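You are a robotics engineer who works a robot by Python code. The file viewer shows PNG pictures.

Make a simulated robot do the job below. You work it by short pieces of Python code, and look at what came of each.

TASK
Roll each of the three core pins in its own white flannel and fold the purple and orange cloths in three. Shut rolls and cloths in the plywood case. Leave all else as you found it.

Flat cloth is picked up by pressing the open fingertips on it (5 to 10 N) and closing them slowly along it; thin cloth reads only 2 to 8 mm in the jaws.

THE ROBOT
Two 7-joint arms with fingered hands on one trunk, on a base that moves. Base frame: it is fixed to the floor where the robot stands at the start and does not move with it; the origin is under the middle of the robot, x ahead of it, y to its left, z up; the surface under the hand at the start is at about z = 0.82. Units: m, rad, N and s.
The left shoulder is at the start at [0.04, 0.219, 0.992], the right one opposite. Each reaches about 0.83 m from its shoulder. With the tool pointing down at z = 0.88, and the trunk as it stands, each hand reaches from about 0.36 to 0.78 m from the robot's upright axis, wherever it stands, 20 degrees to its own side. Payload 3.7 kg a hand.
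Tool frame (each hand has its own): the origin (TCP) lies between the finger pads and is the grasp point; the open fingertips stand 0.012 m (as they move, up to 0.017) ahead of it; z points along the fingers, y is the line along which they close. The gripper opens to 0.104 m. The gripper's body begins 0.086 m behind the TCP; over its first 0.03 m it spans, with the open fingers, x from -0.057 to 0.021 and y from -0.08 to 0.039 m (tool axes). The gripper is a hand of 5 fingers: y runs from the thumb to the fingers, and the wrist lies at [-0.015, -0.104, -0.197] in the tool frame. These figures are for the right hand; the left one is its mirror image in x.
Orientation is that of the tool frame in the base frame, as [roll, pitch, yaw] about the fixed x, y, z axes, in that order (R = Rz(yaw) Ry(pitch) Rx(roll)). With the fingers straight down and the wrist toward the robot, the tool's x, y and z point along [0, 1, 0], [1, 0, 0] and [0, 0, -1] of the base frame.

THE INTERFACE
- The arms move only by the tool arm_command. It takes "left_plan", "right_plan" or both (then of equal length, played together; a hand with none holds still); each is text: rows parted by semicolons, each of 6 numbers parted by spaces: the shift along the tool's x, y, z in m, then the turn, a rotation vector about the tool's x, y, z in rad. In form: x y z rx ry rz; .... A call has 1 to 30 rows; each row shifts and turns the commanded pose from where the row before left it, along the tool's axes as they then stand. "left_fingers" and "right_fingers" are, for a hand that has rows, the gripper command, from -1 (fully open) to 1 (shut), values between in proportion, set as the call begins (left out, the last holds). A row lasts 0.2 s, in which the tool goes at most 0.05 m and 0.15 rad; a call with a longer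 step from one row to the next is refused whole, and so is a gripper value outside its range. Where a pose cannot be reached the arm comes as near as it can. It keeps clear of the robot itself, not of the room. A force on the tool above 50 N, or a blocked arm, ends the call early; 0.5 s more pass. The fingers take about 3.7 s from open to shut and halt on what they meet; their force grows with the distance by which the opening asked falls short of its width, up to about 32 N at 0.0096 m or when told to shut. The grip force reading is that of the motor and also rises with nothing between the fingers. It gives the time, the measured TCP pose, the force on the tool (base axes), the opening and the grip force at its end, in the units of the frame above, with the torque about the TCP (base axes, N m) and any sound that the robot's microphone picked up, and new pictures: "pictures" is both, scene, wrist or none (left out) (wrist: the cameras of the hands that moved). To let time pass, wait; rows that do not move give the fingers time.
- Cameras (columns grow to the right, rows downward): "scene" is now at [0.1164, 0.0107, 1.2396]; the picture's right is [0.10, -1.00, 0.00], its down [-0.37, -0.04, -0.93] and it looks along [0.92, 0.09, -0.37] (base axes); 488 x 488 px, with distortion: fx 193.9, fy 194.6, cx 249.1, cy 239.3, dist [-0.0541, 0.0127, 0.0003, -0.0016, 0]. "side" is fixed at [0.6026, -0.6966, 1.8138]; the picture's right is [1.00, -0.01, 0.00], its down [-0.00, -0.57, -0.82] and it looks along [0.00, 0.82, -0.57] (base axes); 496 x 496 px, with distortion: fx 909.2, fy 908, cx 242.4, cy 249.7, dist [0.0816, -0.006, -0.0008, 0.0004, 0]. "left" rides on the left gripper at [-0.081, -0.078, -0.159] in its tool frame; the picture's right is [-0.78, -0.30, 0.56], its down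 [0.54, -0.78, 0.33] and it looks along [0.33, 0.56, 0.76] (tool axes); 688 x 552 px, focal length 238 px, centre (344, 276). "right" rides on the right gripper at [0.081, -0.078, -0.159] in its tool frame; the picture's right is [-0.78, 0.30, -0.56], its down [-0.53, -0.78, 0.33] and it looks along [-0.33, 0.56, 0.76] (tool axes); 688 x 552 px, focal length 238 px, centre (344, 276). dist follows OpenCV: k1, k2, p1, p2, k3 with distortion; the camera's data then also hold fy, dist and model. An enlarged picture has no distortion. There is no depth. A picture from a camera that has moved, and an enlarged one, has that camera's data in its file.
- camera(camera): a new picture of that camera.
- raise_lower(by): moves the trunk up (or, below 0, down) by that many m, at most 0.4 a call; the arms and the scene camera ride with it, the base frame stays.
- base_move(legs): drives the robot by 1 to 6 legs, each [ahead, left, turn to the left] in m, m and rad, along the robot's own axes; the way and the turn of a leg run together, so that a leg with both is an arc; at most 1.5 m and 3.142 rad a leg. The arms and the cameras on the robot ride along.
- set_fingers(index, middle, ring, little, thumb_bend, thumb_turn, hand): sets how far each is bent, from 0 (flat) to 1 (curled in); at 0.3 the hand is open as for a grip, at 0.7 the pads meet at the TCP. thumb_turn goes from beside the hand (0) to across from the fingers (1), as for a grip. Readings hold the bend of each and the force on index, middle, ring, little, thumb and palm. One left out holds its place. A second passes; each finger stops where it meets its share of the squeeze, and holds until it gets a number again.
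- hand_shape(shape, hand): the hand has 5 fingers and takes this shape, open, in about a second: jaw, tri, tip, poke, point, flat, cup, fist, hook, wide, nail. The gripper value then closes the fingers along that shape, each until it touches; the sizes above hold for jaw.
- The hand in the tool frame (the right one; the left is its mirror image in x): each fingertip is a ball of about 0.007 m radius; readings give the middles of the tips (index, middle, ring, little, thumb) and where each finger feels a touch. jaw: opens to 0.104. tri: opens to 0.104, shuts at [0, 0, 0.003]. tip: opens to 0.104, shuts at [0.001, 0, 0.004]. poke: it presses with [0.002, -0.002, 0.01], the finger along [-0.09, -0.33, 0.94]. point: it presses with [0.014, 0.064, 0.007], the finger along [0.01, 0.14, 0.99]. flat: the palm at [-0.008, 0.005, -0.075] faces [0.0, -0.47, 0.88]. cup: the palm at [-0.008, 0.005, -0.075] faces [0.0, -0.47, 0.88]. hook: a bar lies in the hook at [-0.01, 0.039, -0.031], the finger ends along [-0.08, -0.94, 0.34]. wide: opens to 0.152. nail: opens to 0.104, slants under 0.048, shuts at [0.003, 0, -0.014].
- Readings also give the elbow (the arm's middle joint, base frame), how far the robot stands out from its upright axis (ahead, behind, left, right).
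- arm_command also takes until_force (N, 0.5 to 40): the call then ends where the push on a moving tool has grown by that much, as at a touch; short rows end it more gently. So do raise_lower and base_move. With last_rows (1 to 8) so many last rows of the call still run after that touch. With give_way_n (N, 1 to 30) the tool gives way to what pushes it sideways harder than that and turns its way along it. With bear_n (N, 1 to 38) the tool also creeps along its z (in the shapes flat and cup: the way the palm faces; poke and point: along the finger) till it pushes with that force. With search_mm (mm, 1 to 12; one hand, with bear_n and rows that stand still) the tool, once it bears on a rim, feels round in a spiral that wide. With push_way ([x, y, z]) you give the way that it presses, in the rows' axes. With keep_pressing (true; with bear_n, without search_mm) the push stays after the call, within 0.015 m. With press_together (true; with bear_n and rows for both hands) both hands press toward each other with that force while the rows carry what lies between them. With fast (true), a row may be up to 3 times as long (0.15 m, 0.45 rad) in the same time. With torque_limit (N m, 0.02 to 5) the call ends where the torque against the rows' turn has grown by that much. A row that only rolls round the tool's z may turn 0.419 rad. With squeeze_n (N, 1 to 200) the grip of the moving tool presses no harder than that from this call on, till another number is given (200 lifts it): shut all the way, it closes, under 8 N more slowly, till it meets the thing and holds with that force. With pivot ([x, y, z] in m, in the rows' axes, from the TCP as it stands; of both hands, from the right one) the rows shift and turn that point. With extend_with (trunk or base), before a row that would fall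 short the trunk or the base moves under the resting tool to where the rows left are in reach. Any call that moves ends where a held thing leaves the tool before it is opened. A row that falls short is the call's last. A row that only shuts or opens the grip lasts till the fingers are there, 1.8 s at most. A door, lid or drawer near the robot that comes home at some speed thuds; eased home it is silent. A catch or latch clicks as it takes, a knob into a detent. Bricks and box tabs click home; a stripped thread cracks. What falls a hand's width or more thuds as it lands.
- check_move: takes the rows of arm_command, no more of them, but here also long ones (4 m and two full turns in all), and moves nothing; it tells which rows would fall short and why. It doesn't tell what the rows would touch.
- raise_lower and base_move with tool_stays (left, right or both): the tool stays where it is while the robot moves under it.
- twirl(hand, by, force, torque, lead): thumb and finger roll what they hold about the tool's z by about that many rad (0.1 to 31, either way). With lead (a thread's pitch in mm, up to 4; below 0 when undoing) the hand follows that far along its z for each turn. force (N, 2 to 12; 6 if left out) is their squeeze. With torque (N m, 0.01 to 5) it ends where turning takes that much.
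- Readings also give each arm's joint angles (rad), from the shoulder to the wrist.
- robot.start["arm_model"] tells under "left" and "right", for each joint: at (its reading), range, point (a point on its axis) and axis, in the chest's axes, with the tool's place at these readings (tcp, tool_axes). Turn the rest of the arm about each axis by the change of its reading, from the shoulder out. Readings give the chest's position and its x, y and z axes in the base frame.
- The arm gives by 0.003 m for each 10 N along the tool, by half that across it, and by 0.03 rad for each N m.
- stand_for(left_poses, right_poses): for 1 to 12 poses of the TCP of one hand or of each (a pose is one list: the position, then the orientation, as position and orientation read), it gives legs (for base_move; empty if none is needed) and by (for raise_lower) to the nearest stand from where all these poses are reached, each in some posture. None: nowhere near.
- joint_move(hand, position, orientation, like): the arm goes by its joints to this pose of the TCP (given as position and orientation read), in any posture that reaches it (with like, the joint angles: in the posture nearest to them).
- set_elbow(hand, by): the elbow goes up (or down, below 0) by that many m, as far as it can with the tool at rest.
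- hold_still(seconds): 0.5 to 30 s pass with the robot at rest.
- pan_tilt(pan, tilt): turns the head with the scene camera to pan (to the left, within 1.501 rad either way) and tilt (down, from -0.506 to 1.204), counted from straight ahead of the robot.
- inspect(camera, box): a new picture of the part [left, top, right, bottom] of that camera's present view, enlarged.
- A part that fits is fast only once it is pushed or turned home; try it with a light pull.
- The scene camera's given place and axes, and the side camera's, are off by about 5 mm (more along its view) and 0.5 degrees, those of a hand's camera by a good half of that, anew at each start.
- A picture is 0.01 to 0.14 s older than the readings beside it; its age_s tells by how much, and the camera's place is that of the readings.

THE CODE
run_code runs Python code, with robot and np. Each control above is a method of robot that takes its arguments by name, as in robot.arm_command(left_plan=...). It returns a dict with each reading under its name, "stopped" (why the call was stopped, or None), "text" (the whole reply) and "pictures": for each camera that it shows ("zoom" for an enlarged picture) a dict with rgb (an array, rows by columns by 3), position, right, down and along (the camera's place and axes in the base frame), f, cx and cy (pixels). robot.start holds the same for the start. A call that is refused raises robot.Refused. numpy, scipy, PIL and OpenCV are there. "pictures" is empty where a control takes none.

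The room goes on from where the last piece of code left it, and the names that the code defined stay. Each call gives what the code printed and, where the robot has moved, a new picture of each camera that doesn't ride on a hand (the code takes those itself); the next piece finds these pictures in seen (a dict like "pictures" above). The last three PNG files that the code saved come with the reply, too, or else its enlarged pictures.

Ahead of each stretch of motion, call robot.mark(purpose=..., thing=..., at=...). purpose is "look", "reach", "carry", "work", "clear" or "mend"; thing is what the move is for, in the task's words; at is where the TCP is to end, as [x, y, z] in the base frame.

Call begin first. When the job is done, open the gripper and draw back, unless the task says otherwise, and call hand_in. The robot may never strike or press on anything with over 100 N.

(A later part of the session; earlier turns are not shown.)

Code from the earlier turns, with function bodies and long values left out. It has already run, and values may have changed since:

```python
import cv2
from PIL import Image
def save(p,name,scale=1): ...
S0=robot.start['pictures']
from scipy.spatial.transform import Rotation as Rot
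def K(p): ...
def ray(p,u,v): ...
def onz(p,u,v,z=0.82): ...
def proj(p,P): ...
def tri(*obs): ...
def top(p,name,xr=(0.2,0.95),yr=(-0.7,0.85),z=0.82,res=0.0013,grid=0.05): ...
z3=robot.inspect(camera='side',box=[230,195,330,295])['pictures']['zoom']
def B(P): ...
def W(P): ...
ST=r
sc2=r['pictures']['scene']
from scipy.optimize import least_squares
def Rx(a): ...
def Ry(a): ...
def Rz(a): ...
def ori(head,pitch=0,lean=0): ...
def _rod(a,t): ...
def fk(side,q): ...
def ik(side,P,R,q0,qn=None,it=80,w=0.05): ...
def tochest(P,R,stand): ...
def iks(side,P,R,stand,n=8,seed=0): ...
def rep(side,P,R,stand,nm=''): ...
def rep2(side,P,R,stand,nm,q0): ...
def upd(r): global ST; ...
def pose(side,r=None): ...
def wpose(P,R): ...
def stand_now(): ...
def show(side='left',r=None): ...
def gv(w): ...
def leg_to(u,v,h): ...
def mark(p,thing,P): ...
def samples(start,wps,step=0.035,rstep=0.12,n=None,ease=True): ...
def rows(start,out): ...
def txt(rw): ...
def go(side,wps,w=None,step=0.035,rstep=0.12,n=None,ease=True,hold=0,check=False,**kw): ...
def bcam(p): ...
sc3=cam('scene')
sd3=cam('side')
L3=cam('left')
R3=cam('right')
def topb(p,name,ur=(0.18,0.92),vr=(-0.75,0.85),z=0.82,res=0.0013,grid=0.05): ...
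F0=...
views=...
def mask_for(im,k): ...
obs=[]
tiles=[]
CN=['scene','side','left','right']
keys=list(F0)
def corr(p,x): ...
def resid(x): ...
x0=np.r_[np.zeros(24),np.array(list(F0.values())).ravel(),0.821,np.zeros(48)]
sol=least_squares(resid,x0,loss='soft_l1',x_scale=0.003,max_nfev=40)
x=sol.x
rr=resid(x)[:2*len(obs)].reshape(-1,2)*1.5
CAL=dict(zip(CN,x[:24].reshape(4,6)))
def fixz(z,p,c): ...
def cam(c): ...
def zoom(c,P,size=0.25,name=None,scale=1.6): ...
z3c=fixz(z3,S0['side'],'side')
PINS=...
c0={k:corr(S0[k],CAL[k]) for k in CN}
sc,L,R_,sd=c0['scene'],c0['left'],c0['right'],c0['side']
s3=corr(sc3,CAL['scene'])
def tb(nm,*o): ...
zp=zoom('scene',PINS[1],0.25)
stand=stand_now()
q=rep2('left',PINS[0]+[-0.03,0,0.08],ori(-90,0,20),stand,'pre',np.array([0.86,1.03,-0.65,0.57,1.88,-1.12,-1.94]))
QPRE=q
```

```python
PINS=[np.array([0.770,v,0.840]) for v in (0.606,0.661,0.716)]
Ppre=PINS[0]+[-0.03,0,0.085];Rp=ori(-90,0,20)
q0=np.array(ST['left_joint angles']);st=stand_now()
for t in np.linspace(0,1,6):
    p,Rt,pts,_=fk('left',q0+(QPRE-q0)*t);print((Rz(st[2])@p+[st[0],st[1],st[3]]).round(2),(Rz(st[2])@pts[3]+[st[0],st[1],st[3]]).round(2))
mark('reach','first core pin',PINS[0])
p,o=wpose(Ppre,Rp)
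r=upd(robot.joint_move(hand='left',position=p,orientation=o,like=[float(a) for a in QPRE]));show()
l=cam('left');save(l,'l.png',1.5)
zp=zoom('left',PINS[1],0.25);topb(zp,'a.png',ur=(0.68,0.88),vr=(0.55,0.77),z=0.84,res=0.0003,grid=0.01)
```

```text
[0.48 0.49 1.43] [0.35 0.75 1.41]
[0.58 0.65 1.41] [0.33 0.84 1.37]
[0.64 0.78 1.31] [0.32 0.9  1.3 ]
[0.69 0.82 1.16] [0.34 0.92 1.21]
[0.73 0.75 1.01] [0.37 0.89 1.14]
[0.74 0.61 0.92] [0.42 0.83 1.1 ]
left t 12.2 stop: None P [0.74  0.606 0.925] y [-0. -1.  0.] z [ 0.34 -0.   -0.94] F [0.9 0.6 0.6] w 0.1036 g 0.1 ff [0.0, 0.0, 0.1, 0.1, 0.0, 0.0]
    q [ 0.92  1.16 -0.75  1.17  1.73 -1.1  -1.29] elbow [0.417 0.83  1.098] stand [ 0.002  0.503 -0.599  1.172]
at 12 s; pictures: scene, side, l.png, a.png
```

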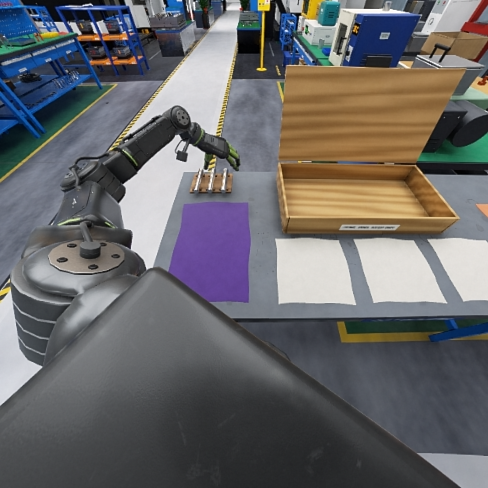

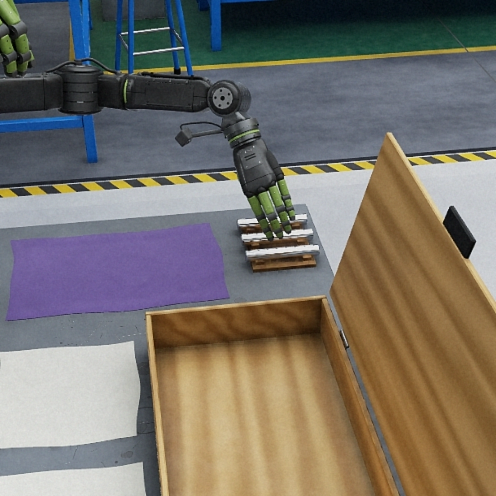

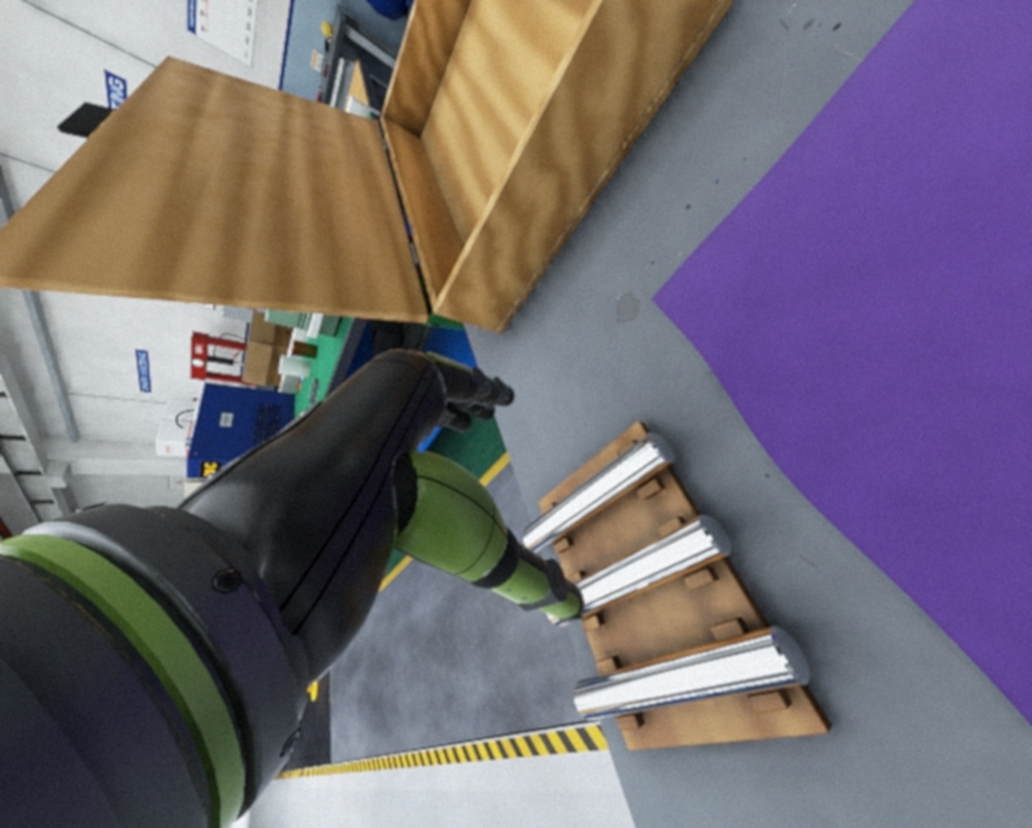

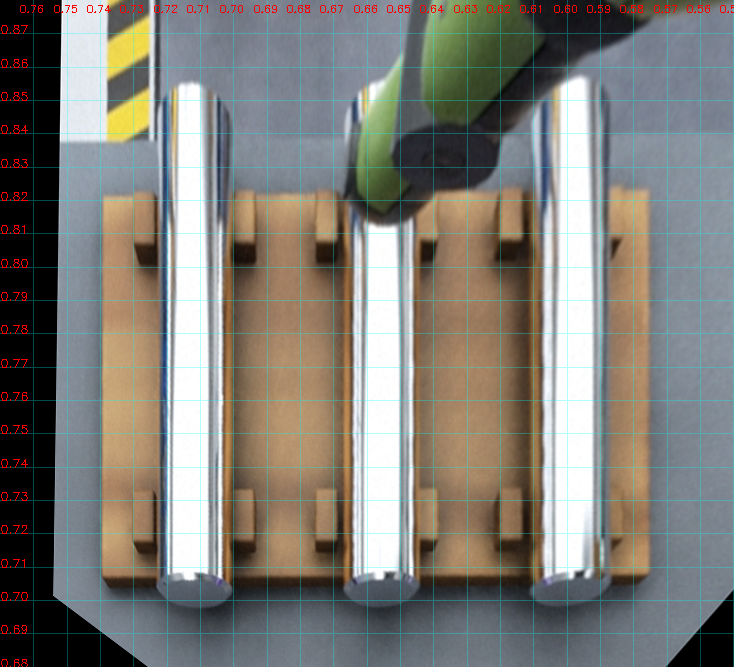

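```python
Pg=np.array([0.766,0.602,0.847])
go('left',[(Pg+[-0.004,0,0.03],Rp)],w=0.037,n=12)
print(ST['left_fingertips'])
zp=zoom('left',PINS[0]+[0,0,0.015],0.16,'l.png')
zs=zoom('scene',PINS[0]+[0,0.02,0.03],0.2,'s.png')
```

```text
left t 14.9 stop: None P [0.762 0.603 0.877] y [ 0.001 -1.     0.002] z [ 0.341 -0.002 -0.94 ] F [0.9 0.6 0.5] w 0.0367 g 0.1 ff [0.0, 0.0, 0.0, 0.0, 0.0, 0.1]
    q [ 0.91  1.03 -0.74  0.96  1.72 -1.07 -1.44] elbow [0.428 0.8   1.077] stand [ 0.002  0.503 -0.598  1.172]
     ["left joints allow a turn about the tool's z of: [0.524, -0.698]"]
[[-0.0062, 0.0254, 0.0044], [0.0108, 0.0262, 0.0038], [0.0272, 0.0257, -0.0002], [0.042, 0.0279, -0.0119], [0.0, -0.0259, 0.0032]]
at 15 s; pictures: scene, side, l.png, s.png
```

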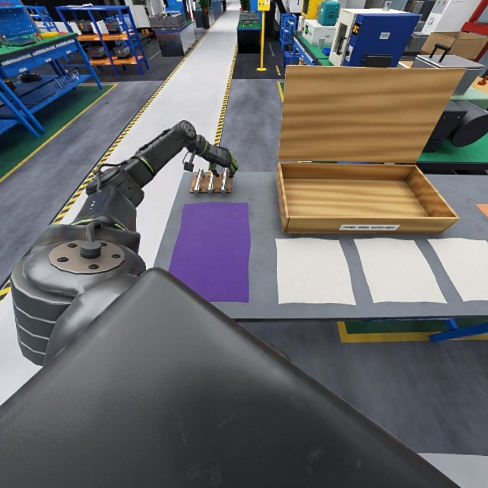

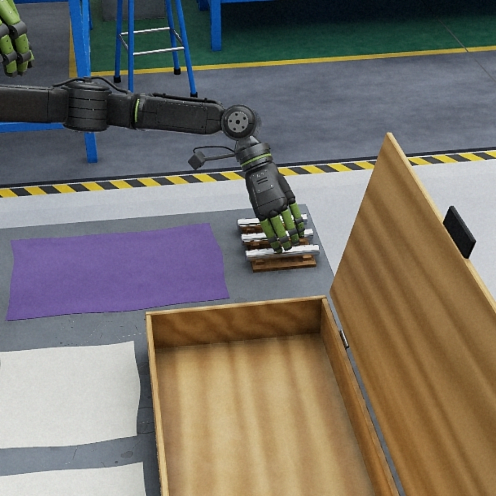

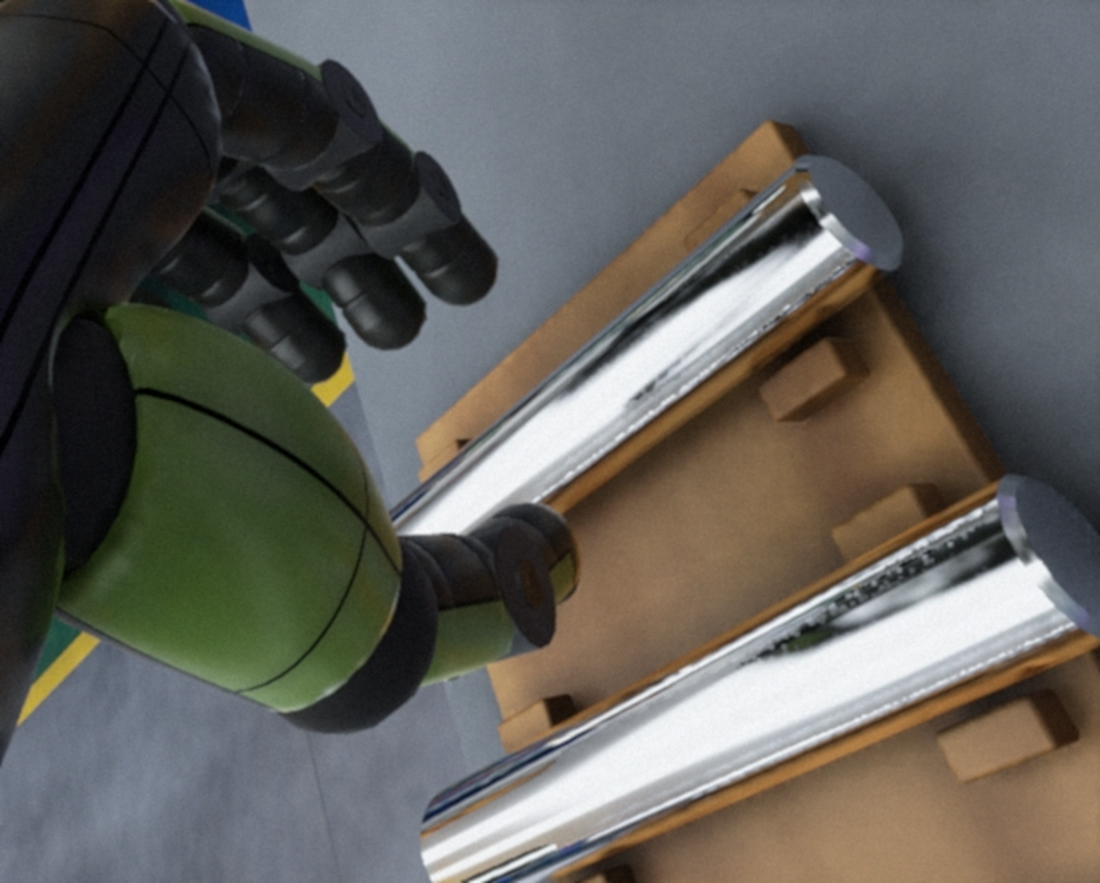

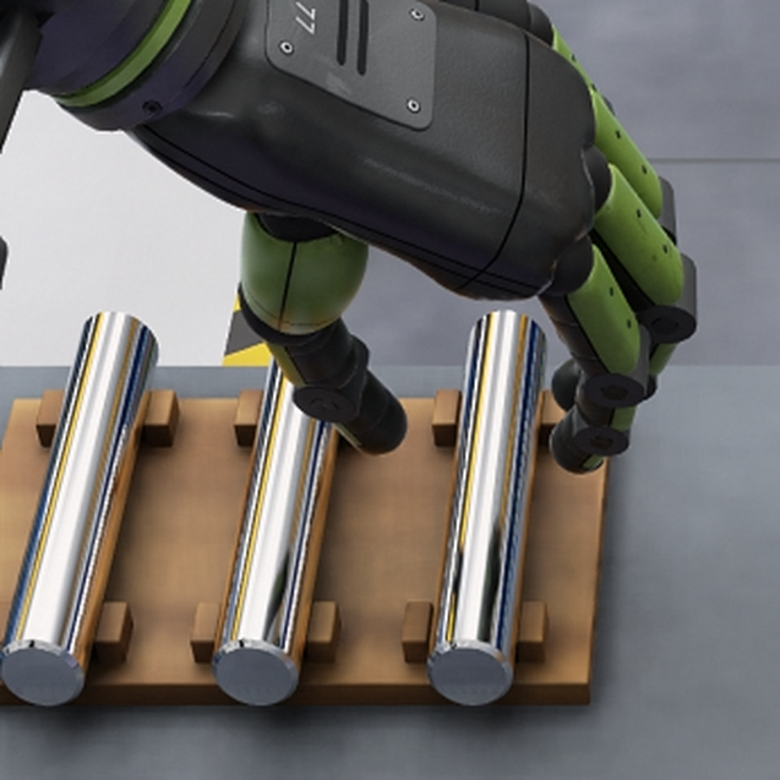

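```python
Pg=np.array([0.768,0.601,0.8425])
go('left',[(Pg,Rp)],step=0.006,until_force=2.0)
zs=zoom('scene',PINS[0]+[0,0.02,0.02],0.16,'s.png')
zs=zoom('side',PINS[0]+[0,0.0,0.02],0.2,'d.png')
```

```text
left t 17.1 stop: stopped in row 8 (left hand): the force on the tool changed by as much as was asked; the commanded pose now lies on the row's line, as far along as the tool got P [0.766 0.601 0.848] y [ 0.002 -1.     0.003] z [ 0.341 -0.003 -0.94 ] F [1.  0.6 0.8] w 0.0369 g 0.0 ff [0.3, 0.1, 0.0, 0.1, 0.0, 0.0]
    q [ 0.89  0.98 -0.73  0.87  1.72 -1.04 -1.52] elbow [0.429 0.786 1.065] stand [ 0.002  0.503 -0.598  1.172]
     ["left joints allow a turn about the tool's z of: [0.524, -0.524]", "stopped in row 8 (left hand): the force on the tool changed by as much as was asked; the commanded pose now lies on the row's line, as far along as the tool got"]
at 17 s; pictures: scene, side, s.png, d.png
```

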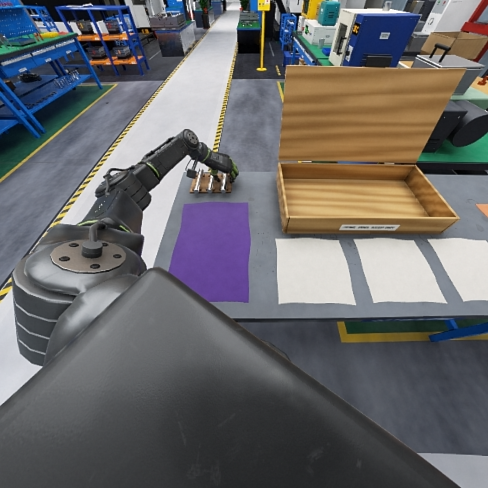

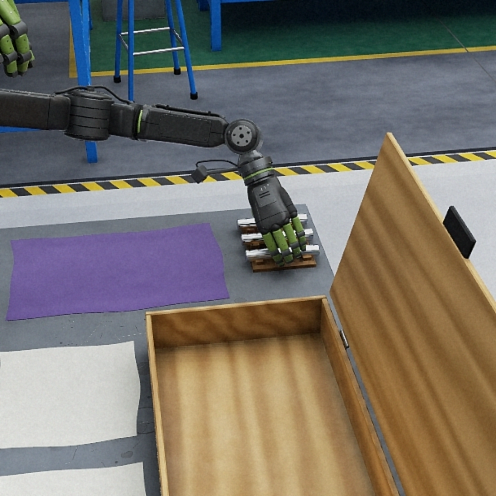

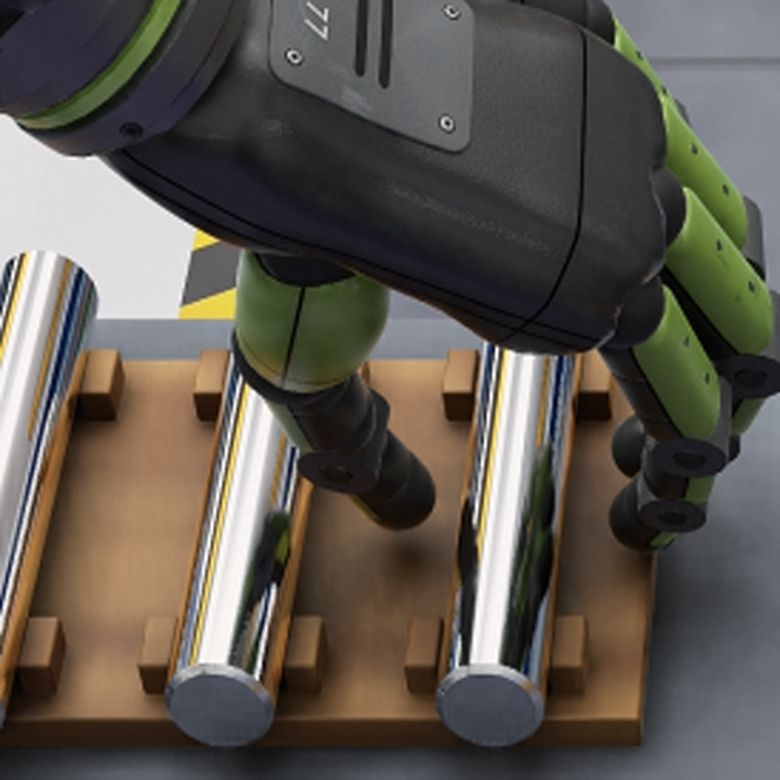

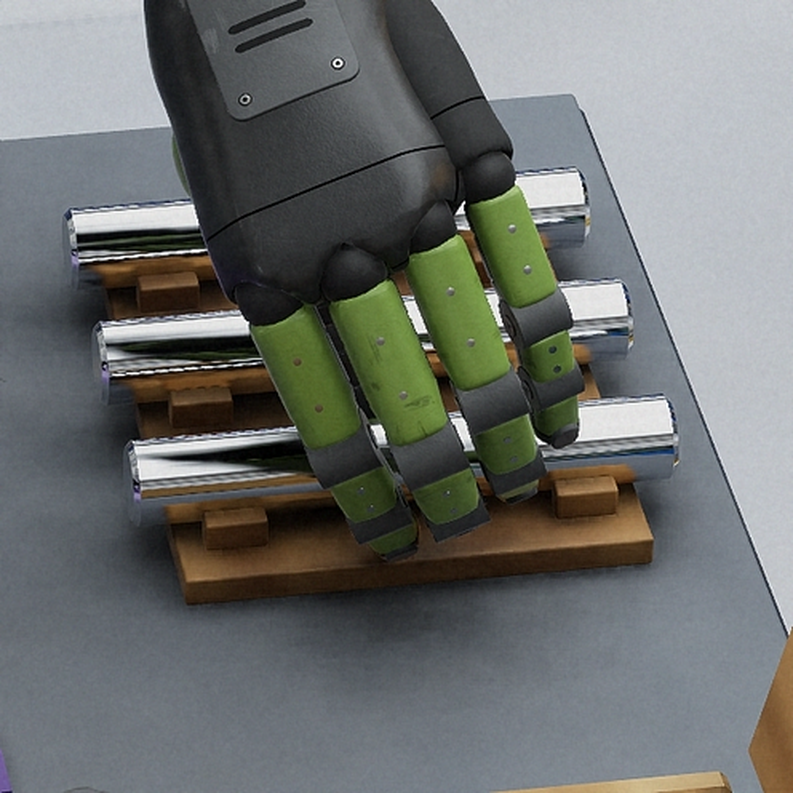

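```python
P,R=pose('left')
go('left',[(P+[0.001,0.001,0.0005],Rp)],w=0,n=1,hold=6,squeeze_n=20)
print(ST['left_fingertips'])
if 0.015<ST['left_grip_width']<0.028:
    mark('carry','first core pin',[0.368,0.335,0.84])
    P,R=pose('left');go('left',[(P+[-0.005,0,0.04],Rp)],step=0.012,hold=2)
    print(ST['left_fingertips'],ST['left_moment'])
zs=zoom('scene',PINS[0]+[0,0.02,0.04],0.2,'s.png')
zs=zoom('side',PINS[0]+[0,0.0,0.04],0.22,'d.png')
```

```text
left t 18.9 stop: None P [0.768 0.603 0.851] y [ 0.003 -1.    -0.003] z [ 0.349  0.004 -0.937] F [-1.   1.6  5. ] w 0.013 g 19.9 ff [9.7, 3.1, 0.0, 0.0, 15.0, 0.0]
    q [ 0.89  0.98 -0.73  0.87  1.71 -1.04 -1.52] elbow [0.429 0.787 1.066] stand [ 0.002  0.503 -0.598  1.172]
     ["left joints allow a turn about the tool's z of: [0.349, -0.524]"]
[[-0.0046, 0.0128, 0.0035], [0.0109, 0.012, 0.0026], [0.027, 0.0091, -0.0004], [0.043, 0.0107, -0.0117], [0.0012, -0.0123, 0.002]]
at 19 s; pictures: scene, side, s.png, d.png
```

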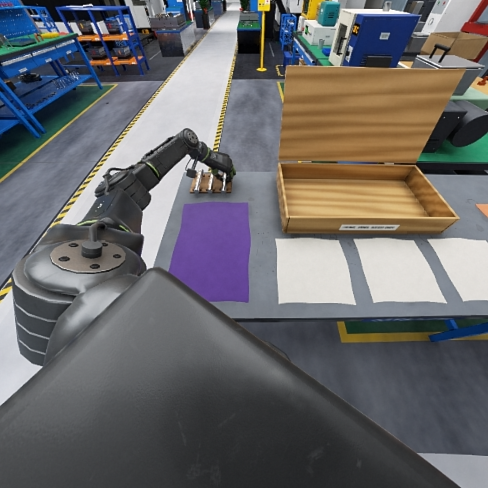

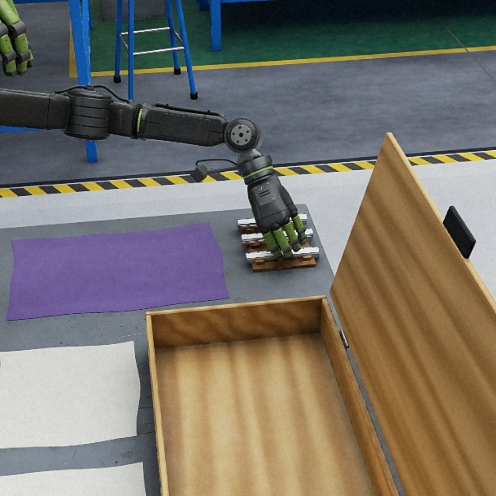

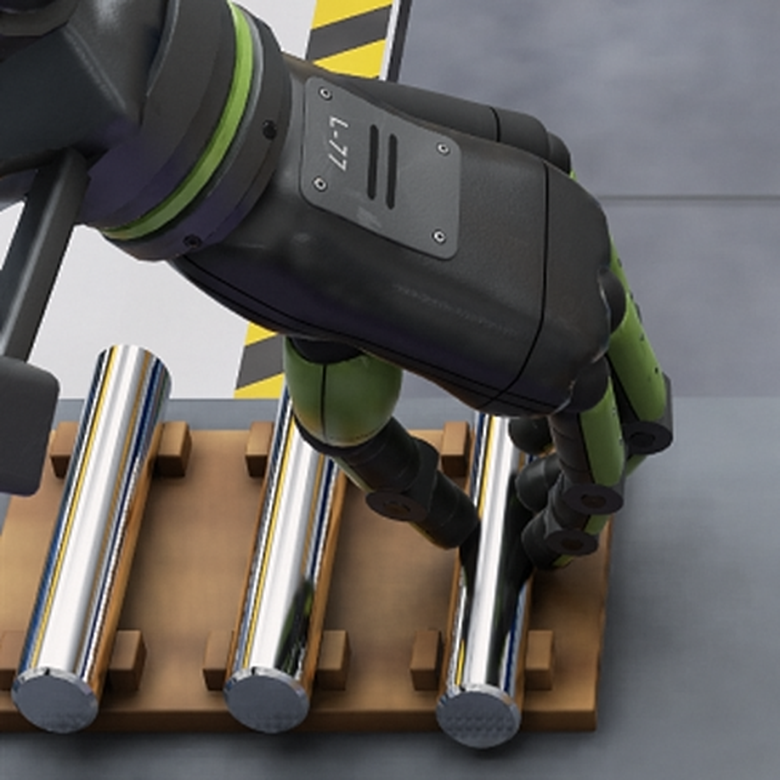

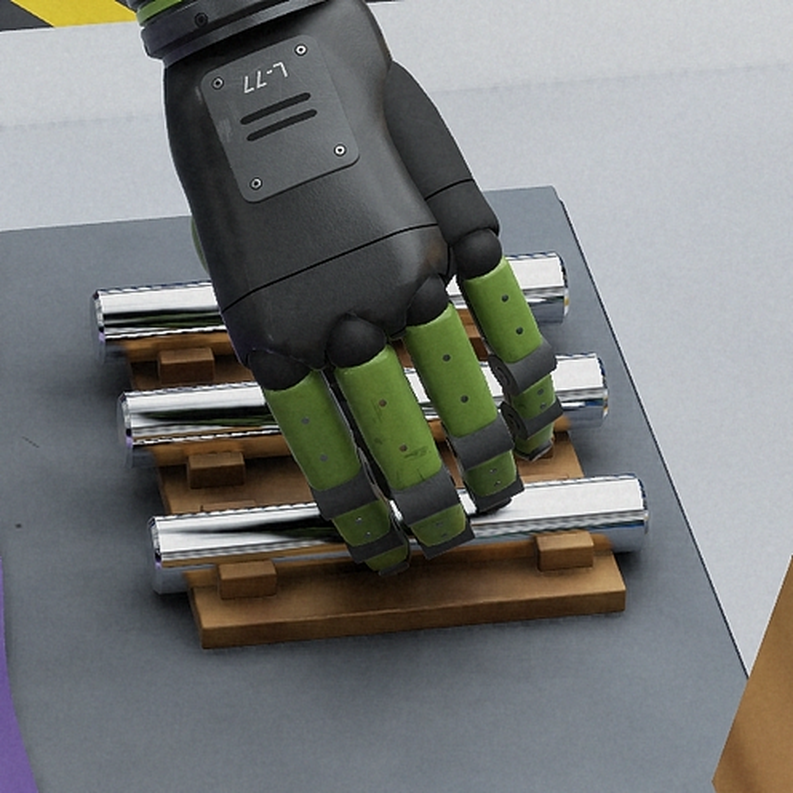

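```python
def tips(side='left',r=None):
    r=r or ST;P,R=pose(side,r);return P+np.array(r[side+'_fingertips'])@R.T
def overlay(z,pts,name,scale=1.6,rad=0.007,col=(255,0,0)):
    im=np.array(Image.fromarray(z['rgb']).resize((int(z['rgb'].shape[1]*scale),int(z['rgb'].shape[0]*scale)),Image.LANCZOS))
    for p in pts:
        uv=(proj(z,W(p))[0]+0.5)*scale;rr=rad*z['f']/np.linalg.norm(W(p)-z['position'])*scale
        cv2.circle(im,(int(uv[0]),int(uv[1])),max(1,int(rr)),col,1)
    Image.fromarray(im).save(name)
print(tips())
a=zoom('scene',PINS[0]+[0,0.0,0.01],0.16);overlay(a,tips(),'s.png')
b=zoom('side',PINS[0]+[0,0.0,0.01],0.17);overlay(b,tips(),'d.png')
c=zoom('left',PINS[0]+[-0.02,0.0,0.005],0.12);overlay(c,tips(),'l.png')
```

```text
[[0.765 0.59  0.846]
 [0.779 0.591 0.852]
 [0.793 0.594 0.86 ]
 [0.804 0.592 0.877]
 [0.77  0.615 0.849]]
at 19 s; pictures: s.png, d.png, l.png
```

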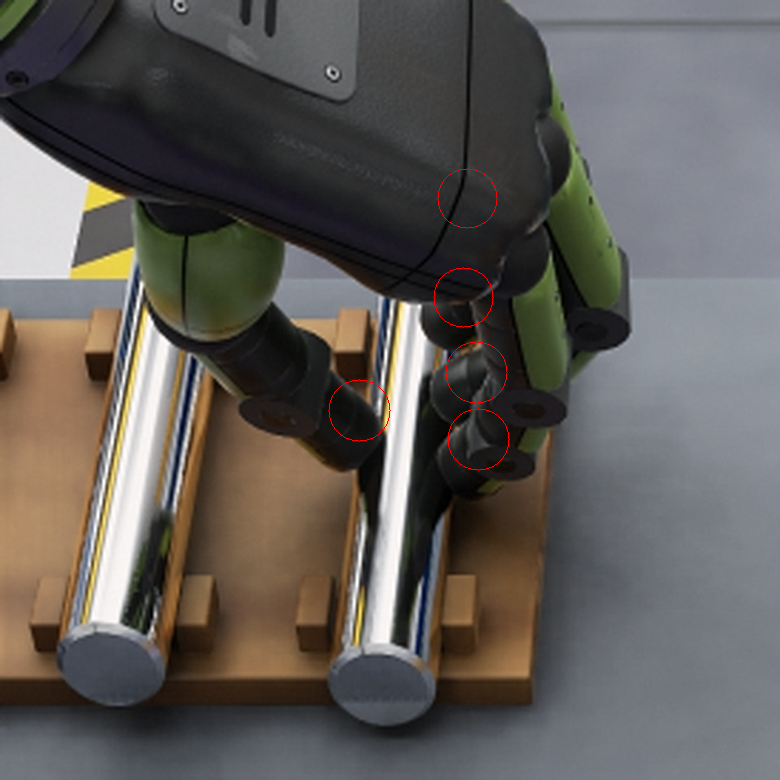

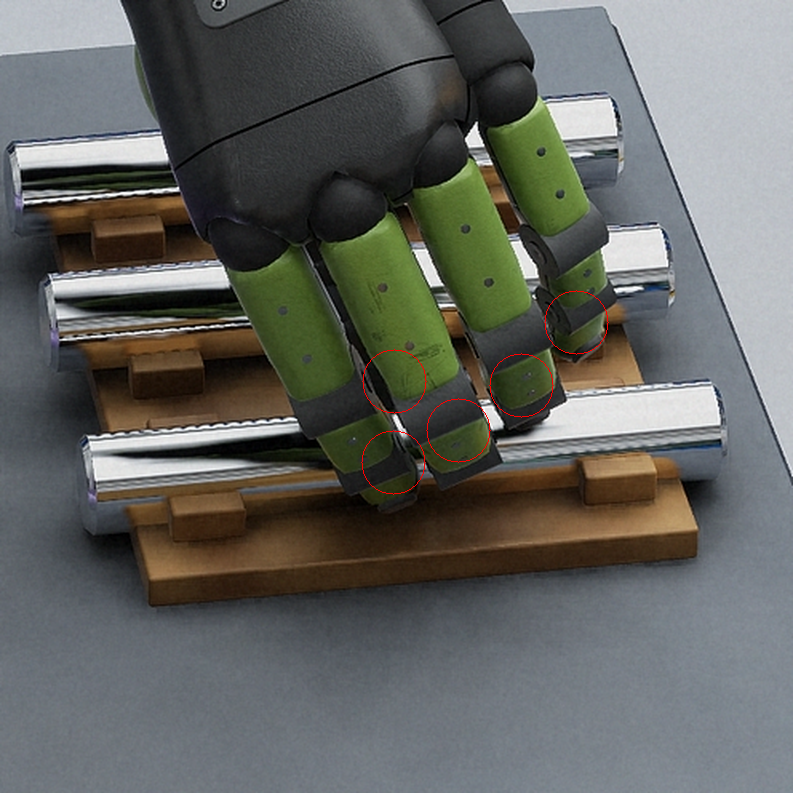

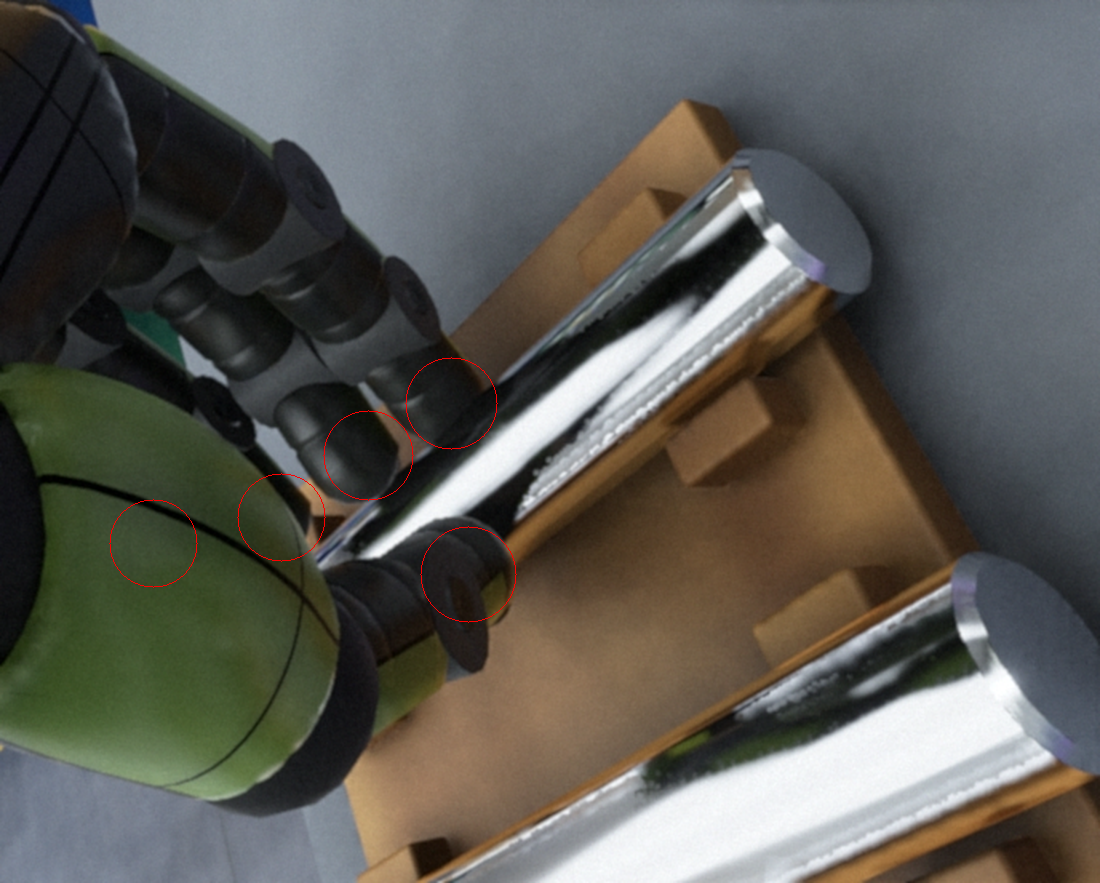

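```python
mark('carry','first core pin',[0.368,0.335,0.84])
P,R=pose('left');go('left',[(P+[0,0,0.015],Rp)],step=0.005,hold=2)
print(ST['left_fingertips'],ST['left_moment'])
a=zoom('scene',PINS[0]+[0,0.0,0.01],0.18);overlay(a,tips(),'s.png')
b=zoom('side',PINS[0]+[0,0.0,0.01],0.17);overlay(b,tips(),'d.png')
```

```text
left t 20.5 stop: stopped in row 7 (left hand): the held thing left the tool; the commanded pose is now the measured one P [0.768 0.602 0.864] y [-0.006 -1.    -0.001] z [ 0.341 -0.001 -0.94 ] F [0.6 0.2 2.1] w 0.0063 g 5.2 ff [1.3, 0.0, 0.0, 0.1, 1.4, 0.1]
    q [ 0.92  0.99 -0.73  0.88  1.71 -1.08 -1.5 ] elbow [0.431 0.787 1.071] stand [ 0.002  0.503 -0.599  1.172]
     ["left joints allow a turn about the tool's z of: [0.524, -0.698]", 'stopped in row 7 (left hand): the held thing left the tool; the commanded pose is now the measured one']
[[-0.0058, 0.0064, 0.0035], [0.0101, 0.0087, 0.003], [0.0268, 0.0052, 0.0], [0.0436, 0.0075, -0.012], [-0.0013, -0.0074, 0.0006]] [-0.04, 0.11, -0.04]
at 20 s; pictures: scene, side, s.png, d.png
```

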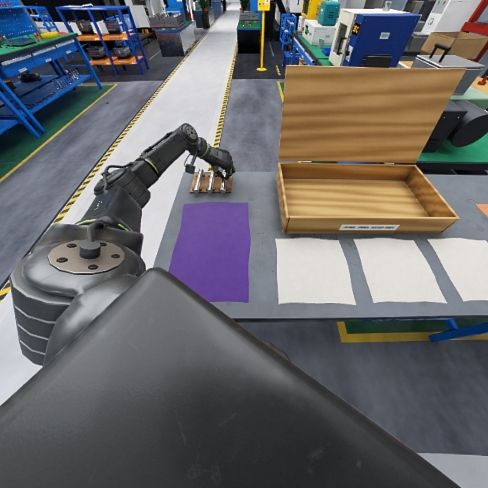

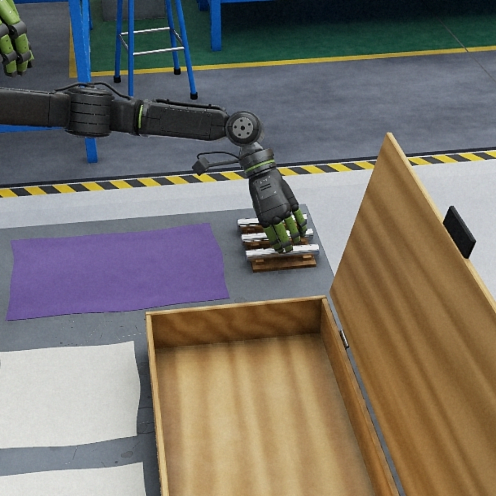

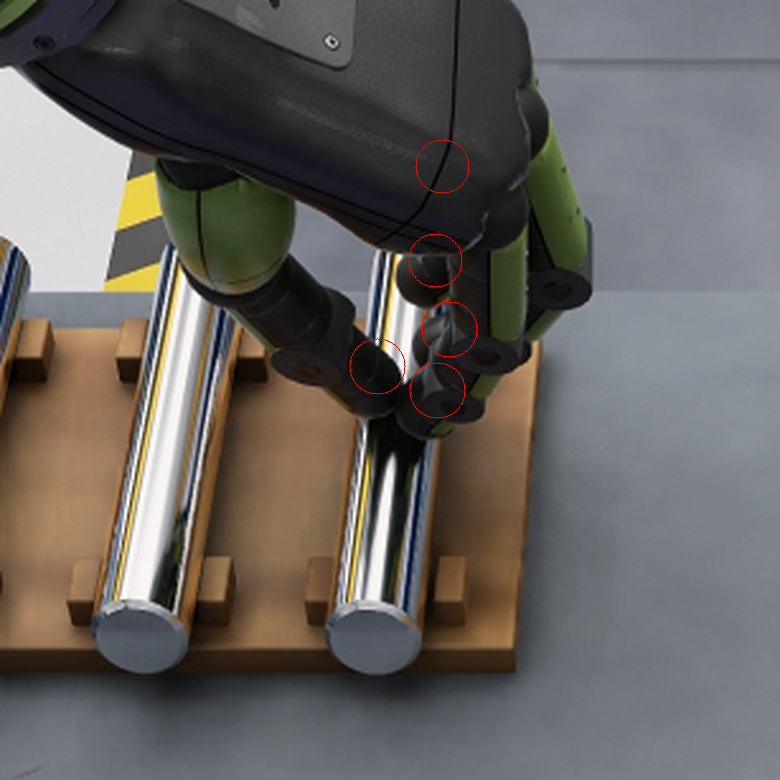

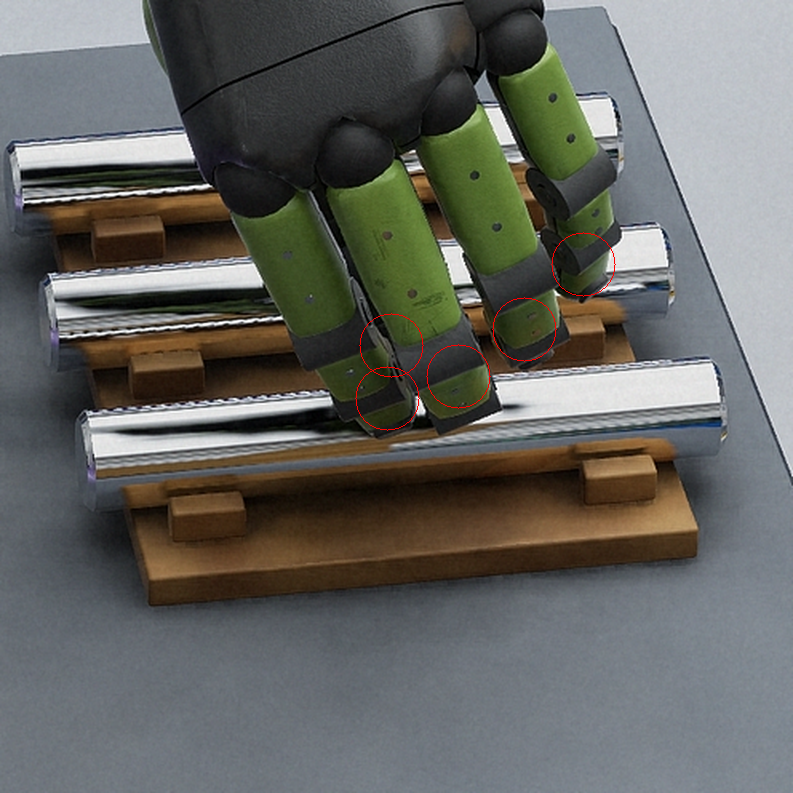

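```python
q=np.array(ST['left_joint angles'])
for ln in (0,5,10):
    rep2('left',[0.768,0.602,0.845],ori(-90,-3,ln),stand_now(),'lean%d'%ln,q)
print(go('left',[(np.array([0.768,0.602,0.866]),ori(-90,-3,5)),(np.array([0.768,0.602,0.845]),ori(-90,-3,3))],check=True))
print(ST['text'])
```

```text
lean0        [ 1.13  0.77 -0.64  0.35  1.59 -1.46 -1.59] err 0.041 elbow [0.46 0.71 1.09]
  lean5        [ 1.13  0.78 -0.69  0.35  1.65 -1.38 -1.65] err 0.021 elbow [0.46 0.72 1.09]
  lean10       [ 1.17  0.76 -0.79  0.25  1.75 -1.3  -1.77] err 0.000 elbow [0.46 0.71 1.09]
left hand would fall short: row 4, 5 (row 4: the arm is stretched; short by 0.005 m and 0.052 rad; no clear posture reaches the last pose from here; it does with the base 0.1 m ahead and 0.0 to the left; it does with the tool turned by [0.419, -0.314, 0.035] rad about the base axes; with extend_with the robot looks for a place from which the rows are in reach)
left fingertips at the last pose, as now bent (base frame): [[0.668, 0.7, 0.842], [0.684, 0.699, 0.843], [0.7, 0.706, 0.847], [0.716, 0.707, 0.86], [0.671, 0.714, 0.844]]
t: 20.5
left_position: [0.6734, 0.7068, 0.8638]
left_orientation: [-3.14, -0.348, 0.138]
left_ft_force: [0.6, 0.3, 2.1]
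left_mean force: [0.78, 0.12, 1.17]
left_moment: [-0.04, 0.11, -0.04]
left_grip_width: 0.0063
left_grasp_force: 5.2
left_shape: jaw
left_bend: [0.71, 0.69, 0.71, 0.71, 0.67, 1.0]
left_finger forces: [1.3, 0.0, 0.0, 0.1, 1.4, 0.1]
left_fingertips: [[-0.0058, 0.0064, 0.0035], [0.0101, 0.0087, 0.003], [0.0268, 0.0052, 0.0], [0.0436, 0.0075, -0.012], [-0.0013, -0.0074, 0.0006]]
left_touch: [[-0.0075, 0.0037, 0.0082], -, -, -, [-0.0038, -0.0075, 0.008]]
left_joint angles: [0.92, 0.988, -0.731, 0.878, 1.709, -1.08, -1.504]
left_elbow: [0.3129, 0.8412, 1.0711]
right_position: [0.3053, 0.2974, 1.4066]
right_orientation: [-3.138, 0.004, 1.126]
right_ft_force: [-0.1, 0.0, 0.0]
right_mean force: [-0.12, -0.02, -0.08]
right_moment: [0.01, -0.01, 0.0]
right_grip_width: 0.1036
right_grasp_force: 0.2
right_shape: jaw
right_bend: [0.3, 0.3, 0.3, 0.3, 0.3, 0.97]
right_finger forces: [0.1, 0.0, 0.0, 0.0, 0.0, 0.0]
right_fingertips: [[0.0059, 0.0584, 0.0033], [-0.0111, 0.0584, 0.0033], [-0.0277, 0.0585, 0.0002], [-0.043, 0.0567, -0.0182], [0.0001, -0.0593, 0.0018]]
right_joint angles: [2.606, 0.157, -1.646, 1.049, -1.225, 1.749, -2.238]
right_elbow: [0.0018, 0.1858, 1.443]
left joints allow a turn about the tool's z of: [0.524, -0.698]
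trunk travel left (down, up): [-0.409, 0.063]
robot x, y, heading: [-0.0708, 0.4979, -0.454]
stands out: [0.63, 0.34, 0.63, 0.32]
chest position: [-0.0685, 0.499, 1.1715]
chest axes: [[0.8999, -0.436, -0.0019], [0.436, 0.8999, -0.002], [0.0026, 0.001, 1.0]]
head pan, tilt: [0.602, 0.949]
stopped in row 7 (left hand): the held thing left the tool; the commanded pose is now the measured one
at 20 s; pictures: scene, side
```

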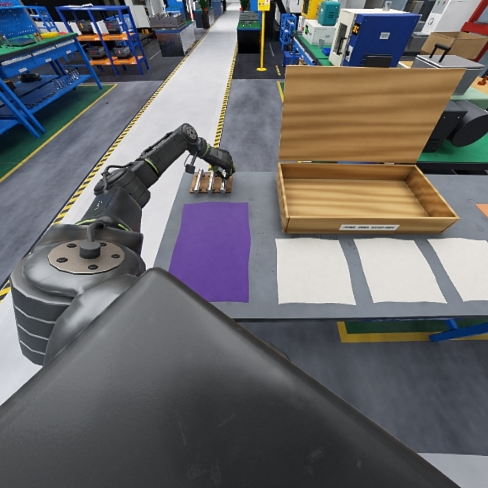

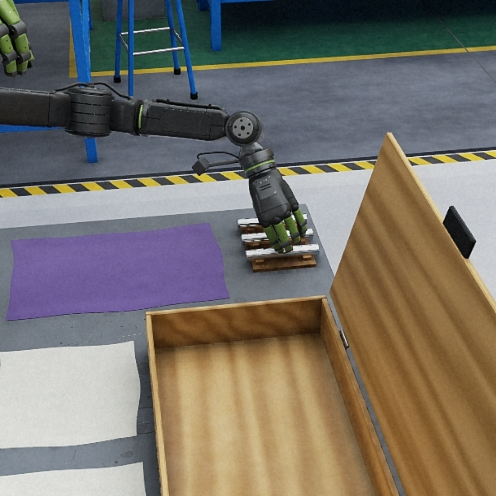

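```python
Rp=ori(-90,-2,10)
t=go('left',[(np.array([0.760,0.602,0.866]),Rp),(np.array([0.760,0.602,0.843]),Rp)],check=True);print(t)
if 'fall short' not in t:
    mark('mend','first core pin',[0.760,0.602,0.845])
    go('left',[(np.array([0.761,0.602,0.865]),Rp)],w=0.034,n=6,hold=1)
    go('left',[(np.array([0.761,0.602,0.841]),Rp)],step=0.004,until_force=2.5)
    print(tips(),ST.get('left_touch'))
    a=zoom('scene',PINS[0]+[0,0.0,0.01],0.18);overlay(a,tips(),'s.png')
```

```text
every row is in reach
left fingertips at the last pose, as now bent (base frame): [[0.66, 0.699, 0.839], [0.676, 0.698, 0.842], [0.692, 0.705, 0.848], [0.706, 0.705, 0.863], [0.663, 0.712, 0.842]]
left t 22.1 stop: None P [0.761 0.602 0.865] y [-0.007 -0.999  0.035] z [ 0.175 -0.036 -0.984] F [0.6 0.4 0.4] w 0.0307 g 0.1 ff [0.0, 0.0, 0.0, 0.0, 0.1, 0.0]
    q [ 1.06  0.88 -0.74  0.6   1.72 -1.29 -1.56] elbow [0.449 0.751 1.082] stand [ 0.002  0.503 -0.598  1.172]
     ["left joints allow a turn about the tool's z of: [0.175, -3.316]"]
left t 24.1 stop: stopped in row 7 (left hand): the force on the tool changed by as much as was asked; the commanded pose now lies on the row's line, as far along as the tool got P [0.761 0.603 0.847] y [-0.007 -0.999  0.033] z [ 0.175 -0.034 -0.984] F [0.5 0.1 0.8] w 0.0329 g 0.0 ff [0.0, 0.0, 0.0, 0.0, 0.2, 0.1]
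    q [ 1.04  0.86 -0.74  0.55  1.72 -1.27 -1.6 ] elbow [0.449 0.744 1.076] stand [ 0.002  0.503 -0.598  1.172]
     ["left joints allow a turn about the tool's z of: [0.0, -3.316]", "stopped in row 7 (left hand): the force on the tool changed by as much as was asked; the commanded pose now lies on the row's line, as far along as the tool got"]
[[0.756 0.578 0.843]
 [0.773 0.579 0.845]
 [0.788 0.577 0.853]
 [0.8   0.577 0.868]
 [0.762 0.627 0.843]] None
at 24 s; pictures: scene, side, s.png
```

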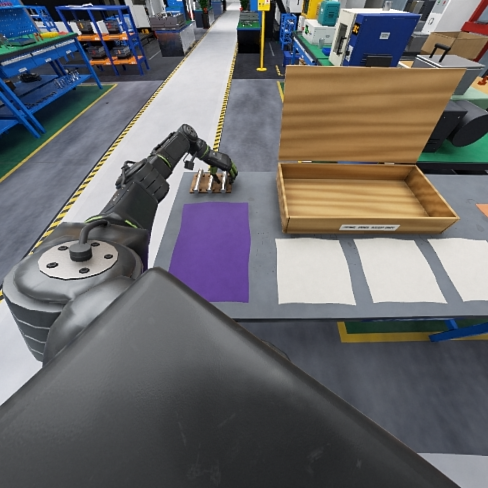

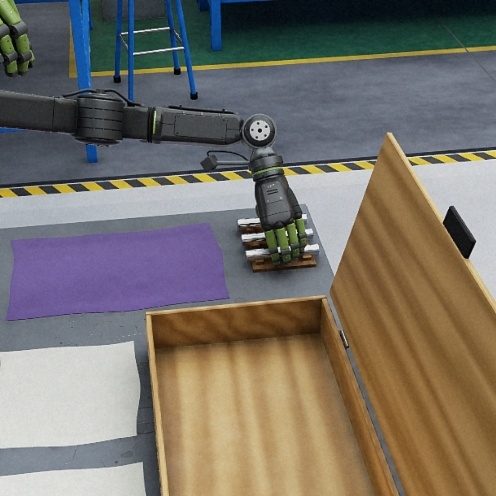

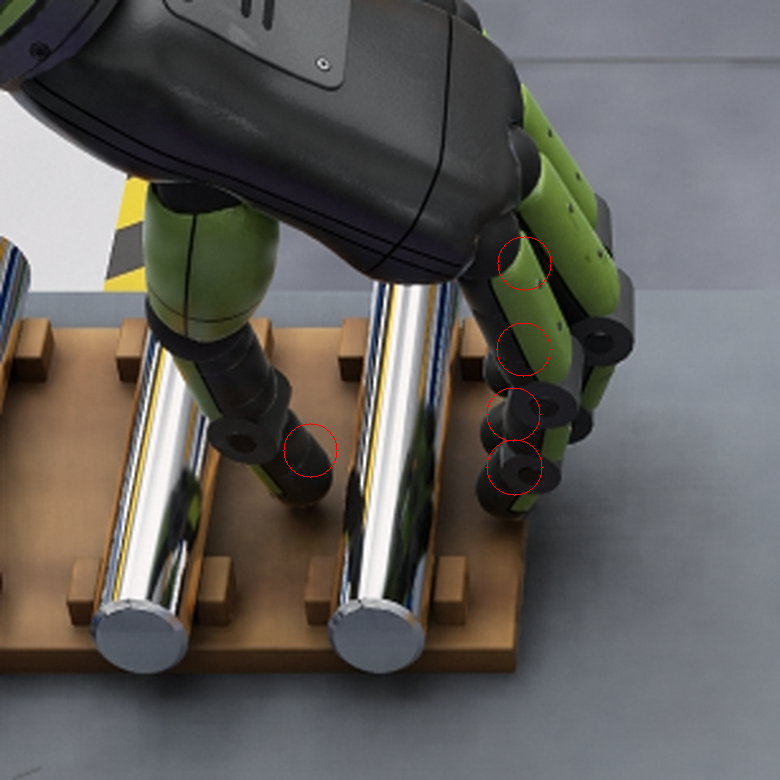

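```python
P,R=pose('left')
go('left',[(P+[0,0,-0.001],Rp)],w=0,n=1,hold=8,squeeze_n=6)
print(tips(),ST.get('left_touch'))
if ST['left_grip_width']>0.0165:
    mark('carry','first core pin',[0.368,0.335,0.84])
    P,R=pose('left');go('left',[(P+[0,0,0.025],Rp)],step=0.008,hold=2)
    print(tips(),ST.get('left_touch'),ST.get('left_mean force'))
a=zoom('scene',PINS[0]+[0,0.0,0.02],0.18);overlay(a,tips(),'s.png')
b=zoom('side',PINS[0]+[0,0.0,0.02],0.17);overlay(b,tips(),'d.png')
```

```text
left t 25.9 stop: None P [0.761 0.602 0.847] y [-0.009 -0.999  0.033] z [ 0.177 -0.034 -0.984] F [0.4 0.7 2.4] w 0.0161 g 6.1 ff [2.7, 1.2, 3.6, 0.0, 8.6, 0.1]
    q [ 1.04  0.86 -0.74  0.55  1.72 -1.27 -1.61] elbow [0.449 0.743 1.076] stand [ 0.002  0.503 -0.598  1.172]
     ["left joints allow a turn about the tool's z of: [0.0, -3.316]"]
[[0.756 0.587 0.842]
 [0.773 0.586 0.845]
 [0.789 0.589 0.852]
 [0.801 0.59  0.868]
 [0.761 0.62  0.844]] [[-0.0063, 0.0089, 0.0032], [0.0114, 0.0085, 0.0034], [0.0285, 0.008, 0.0028], None, [-0.0002, -0.014, 0.0048]]
at 26 s; pictures: scene, side, s.png, d.png
```

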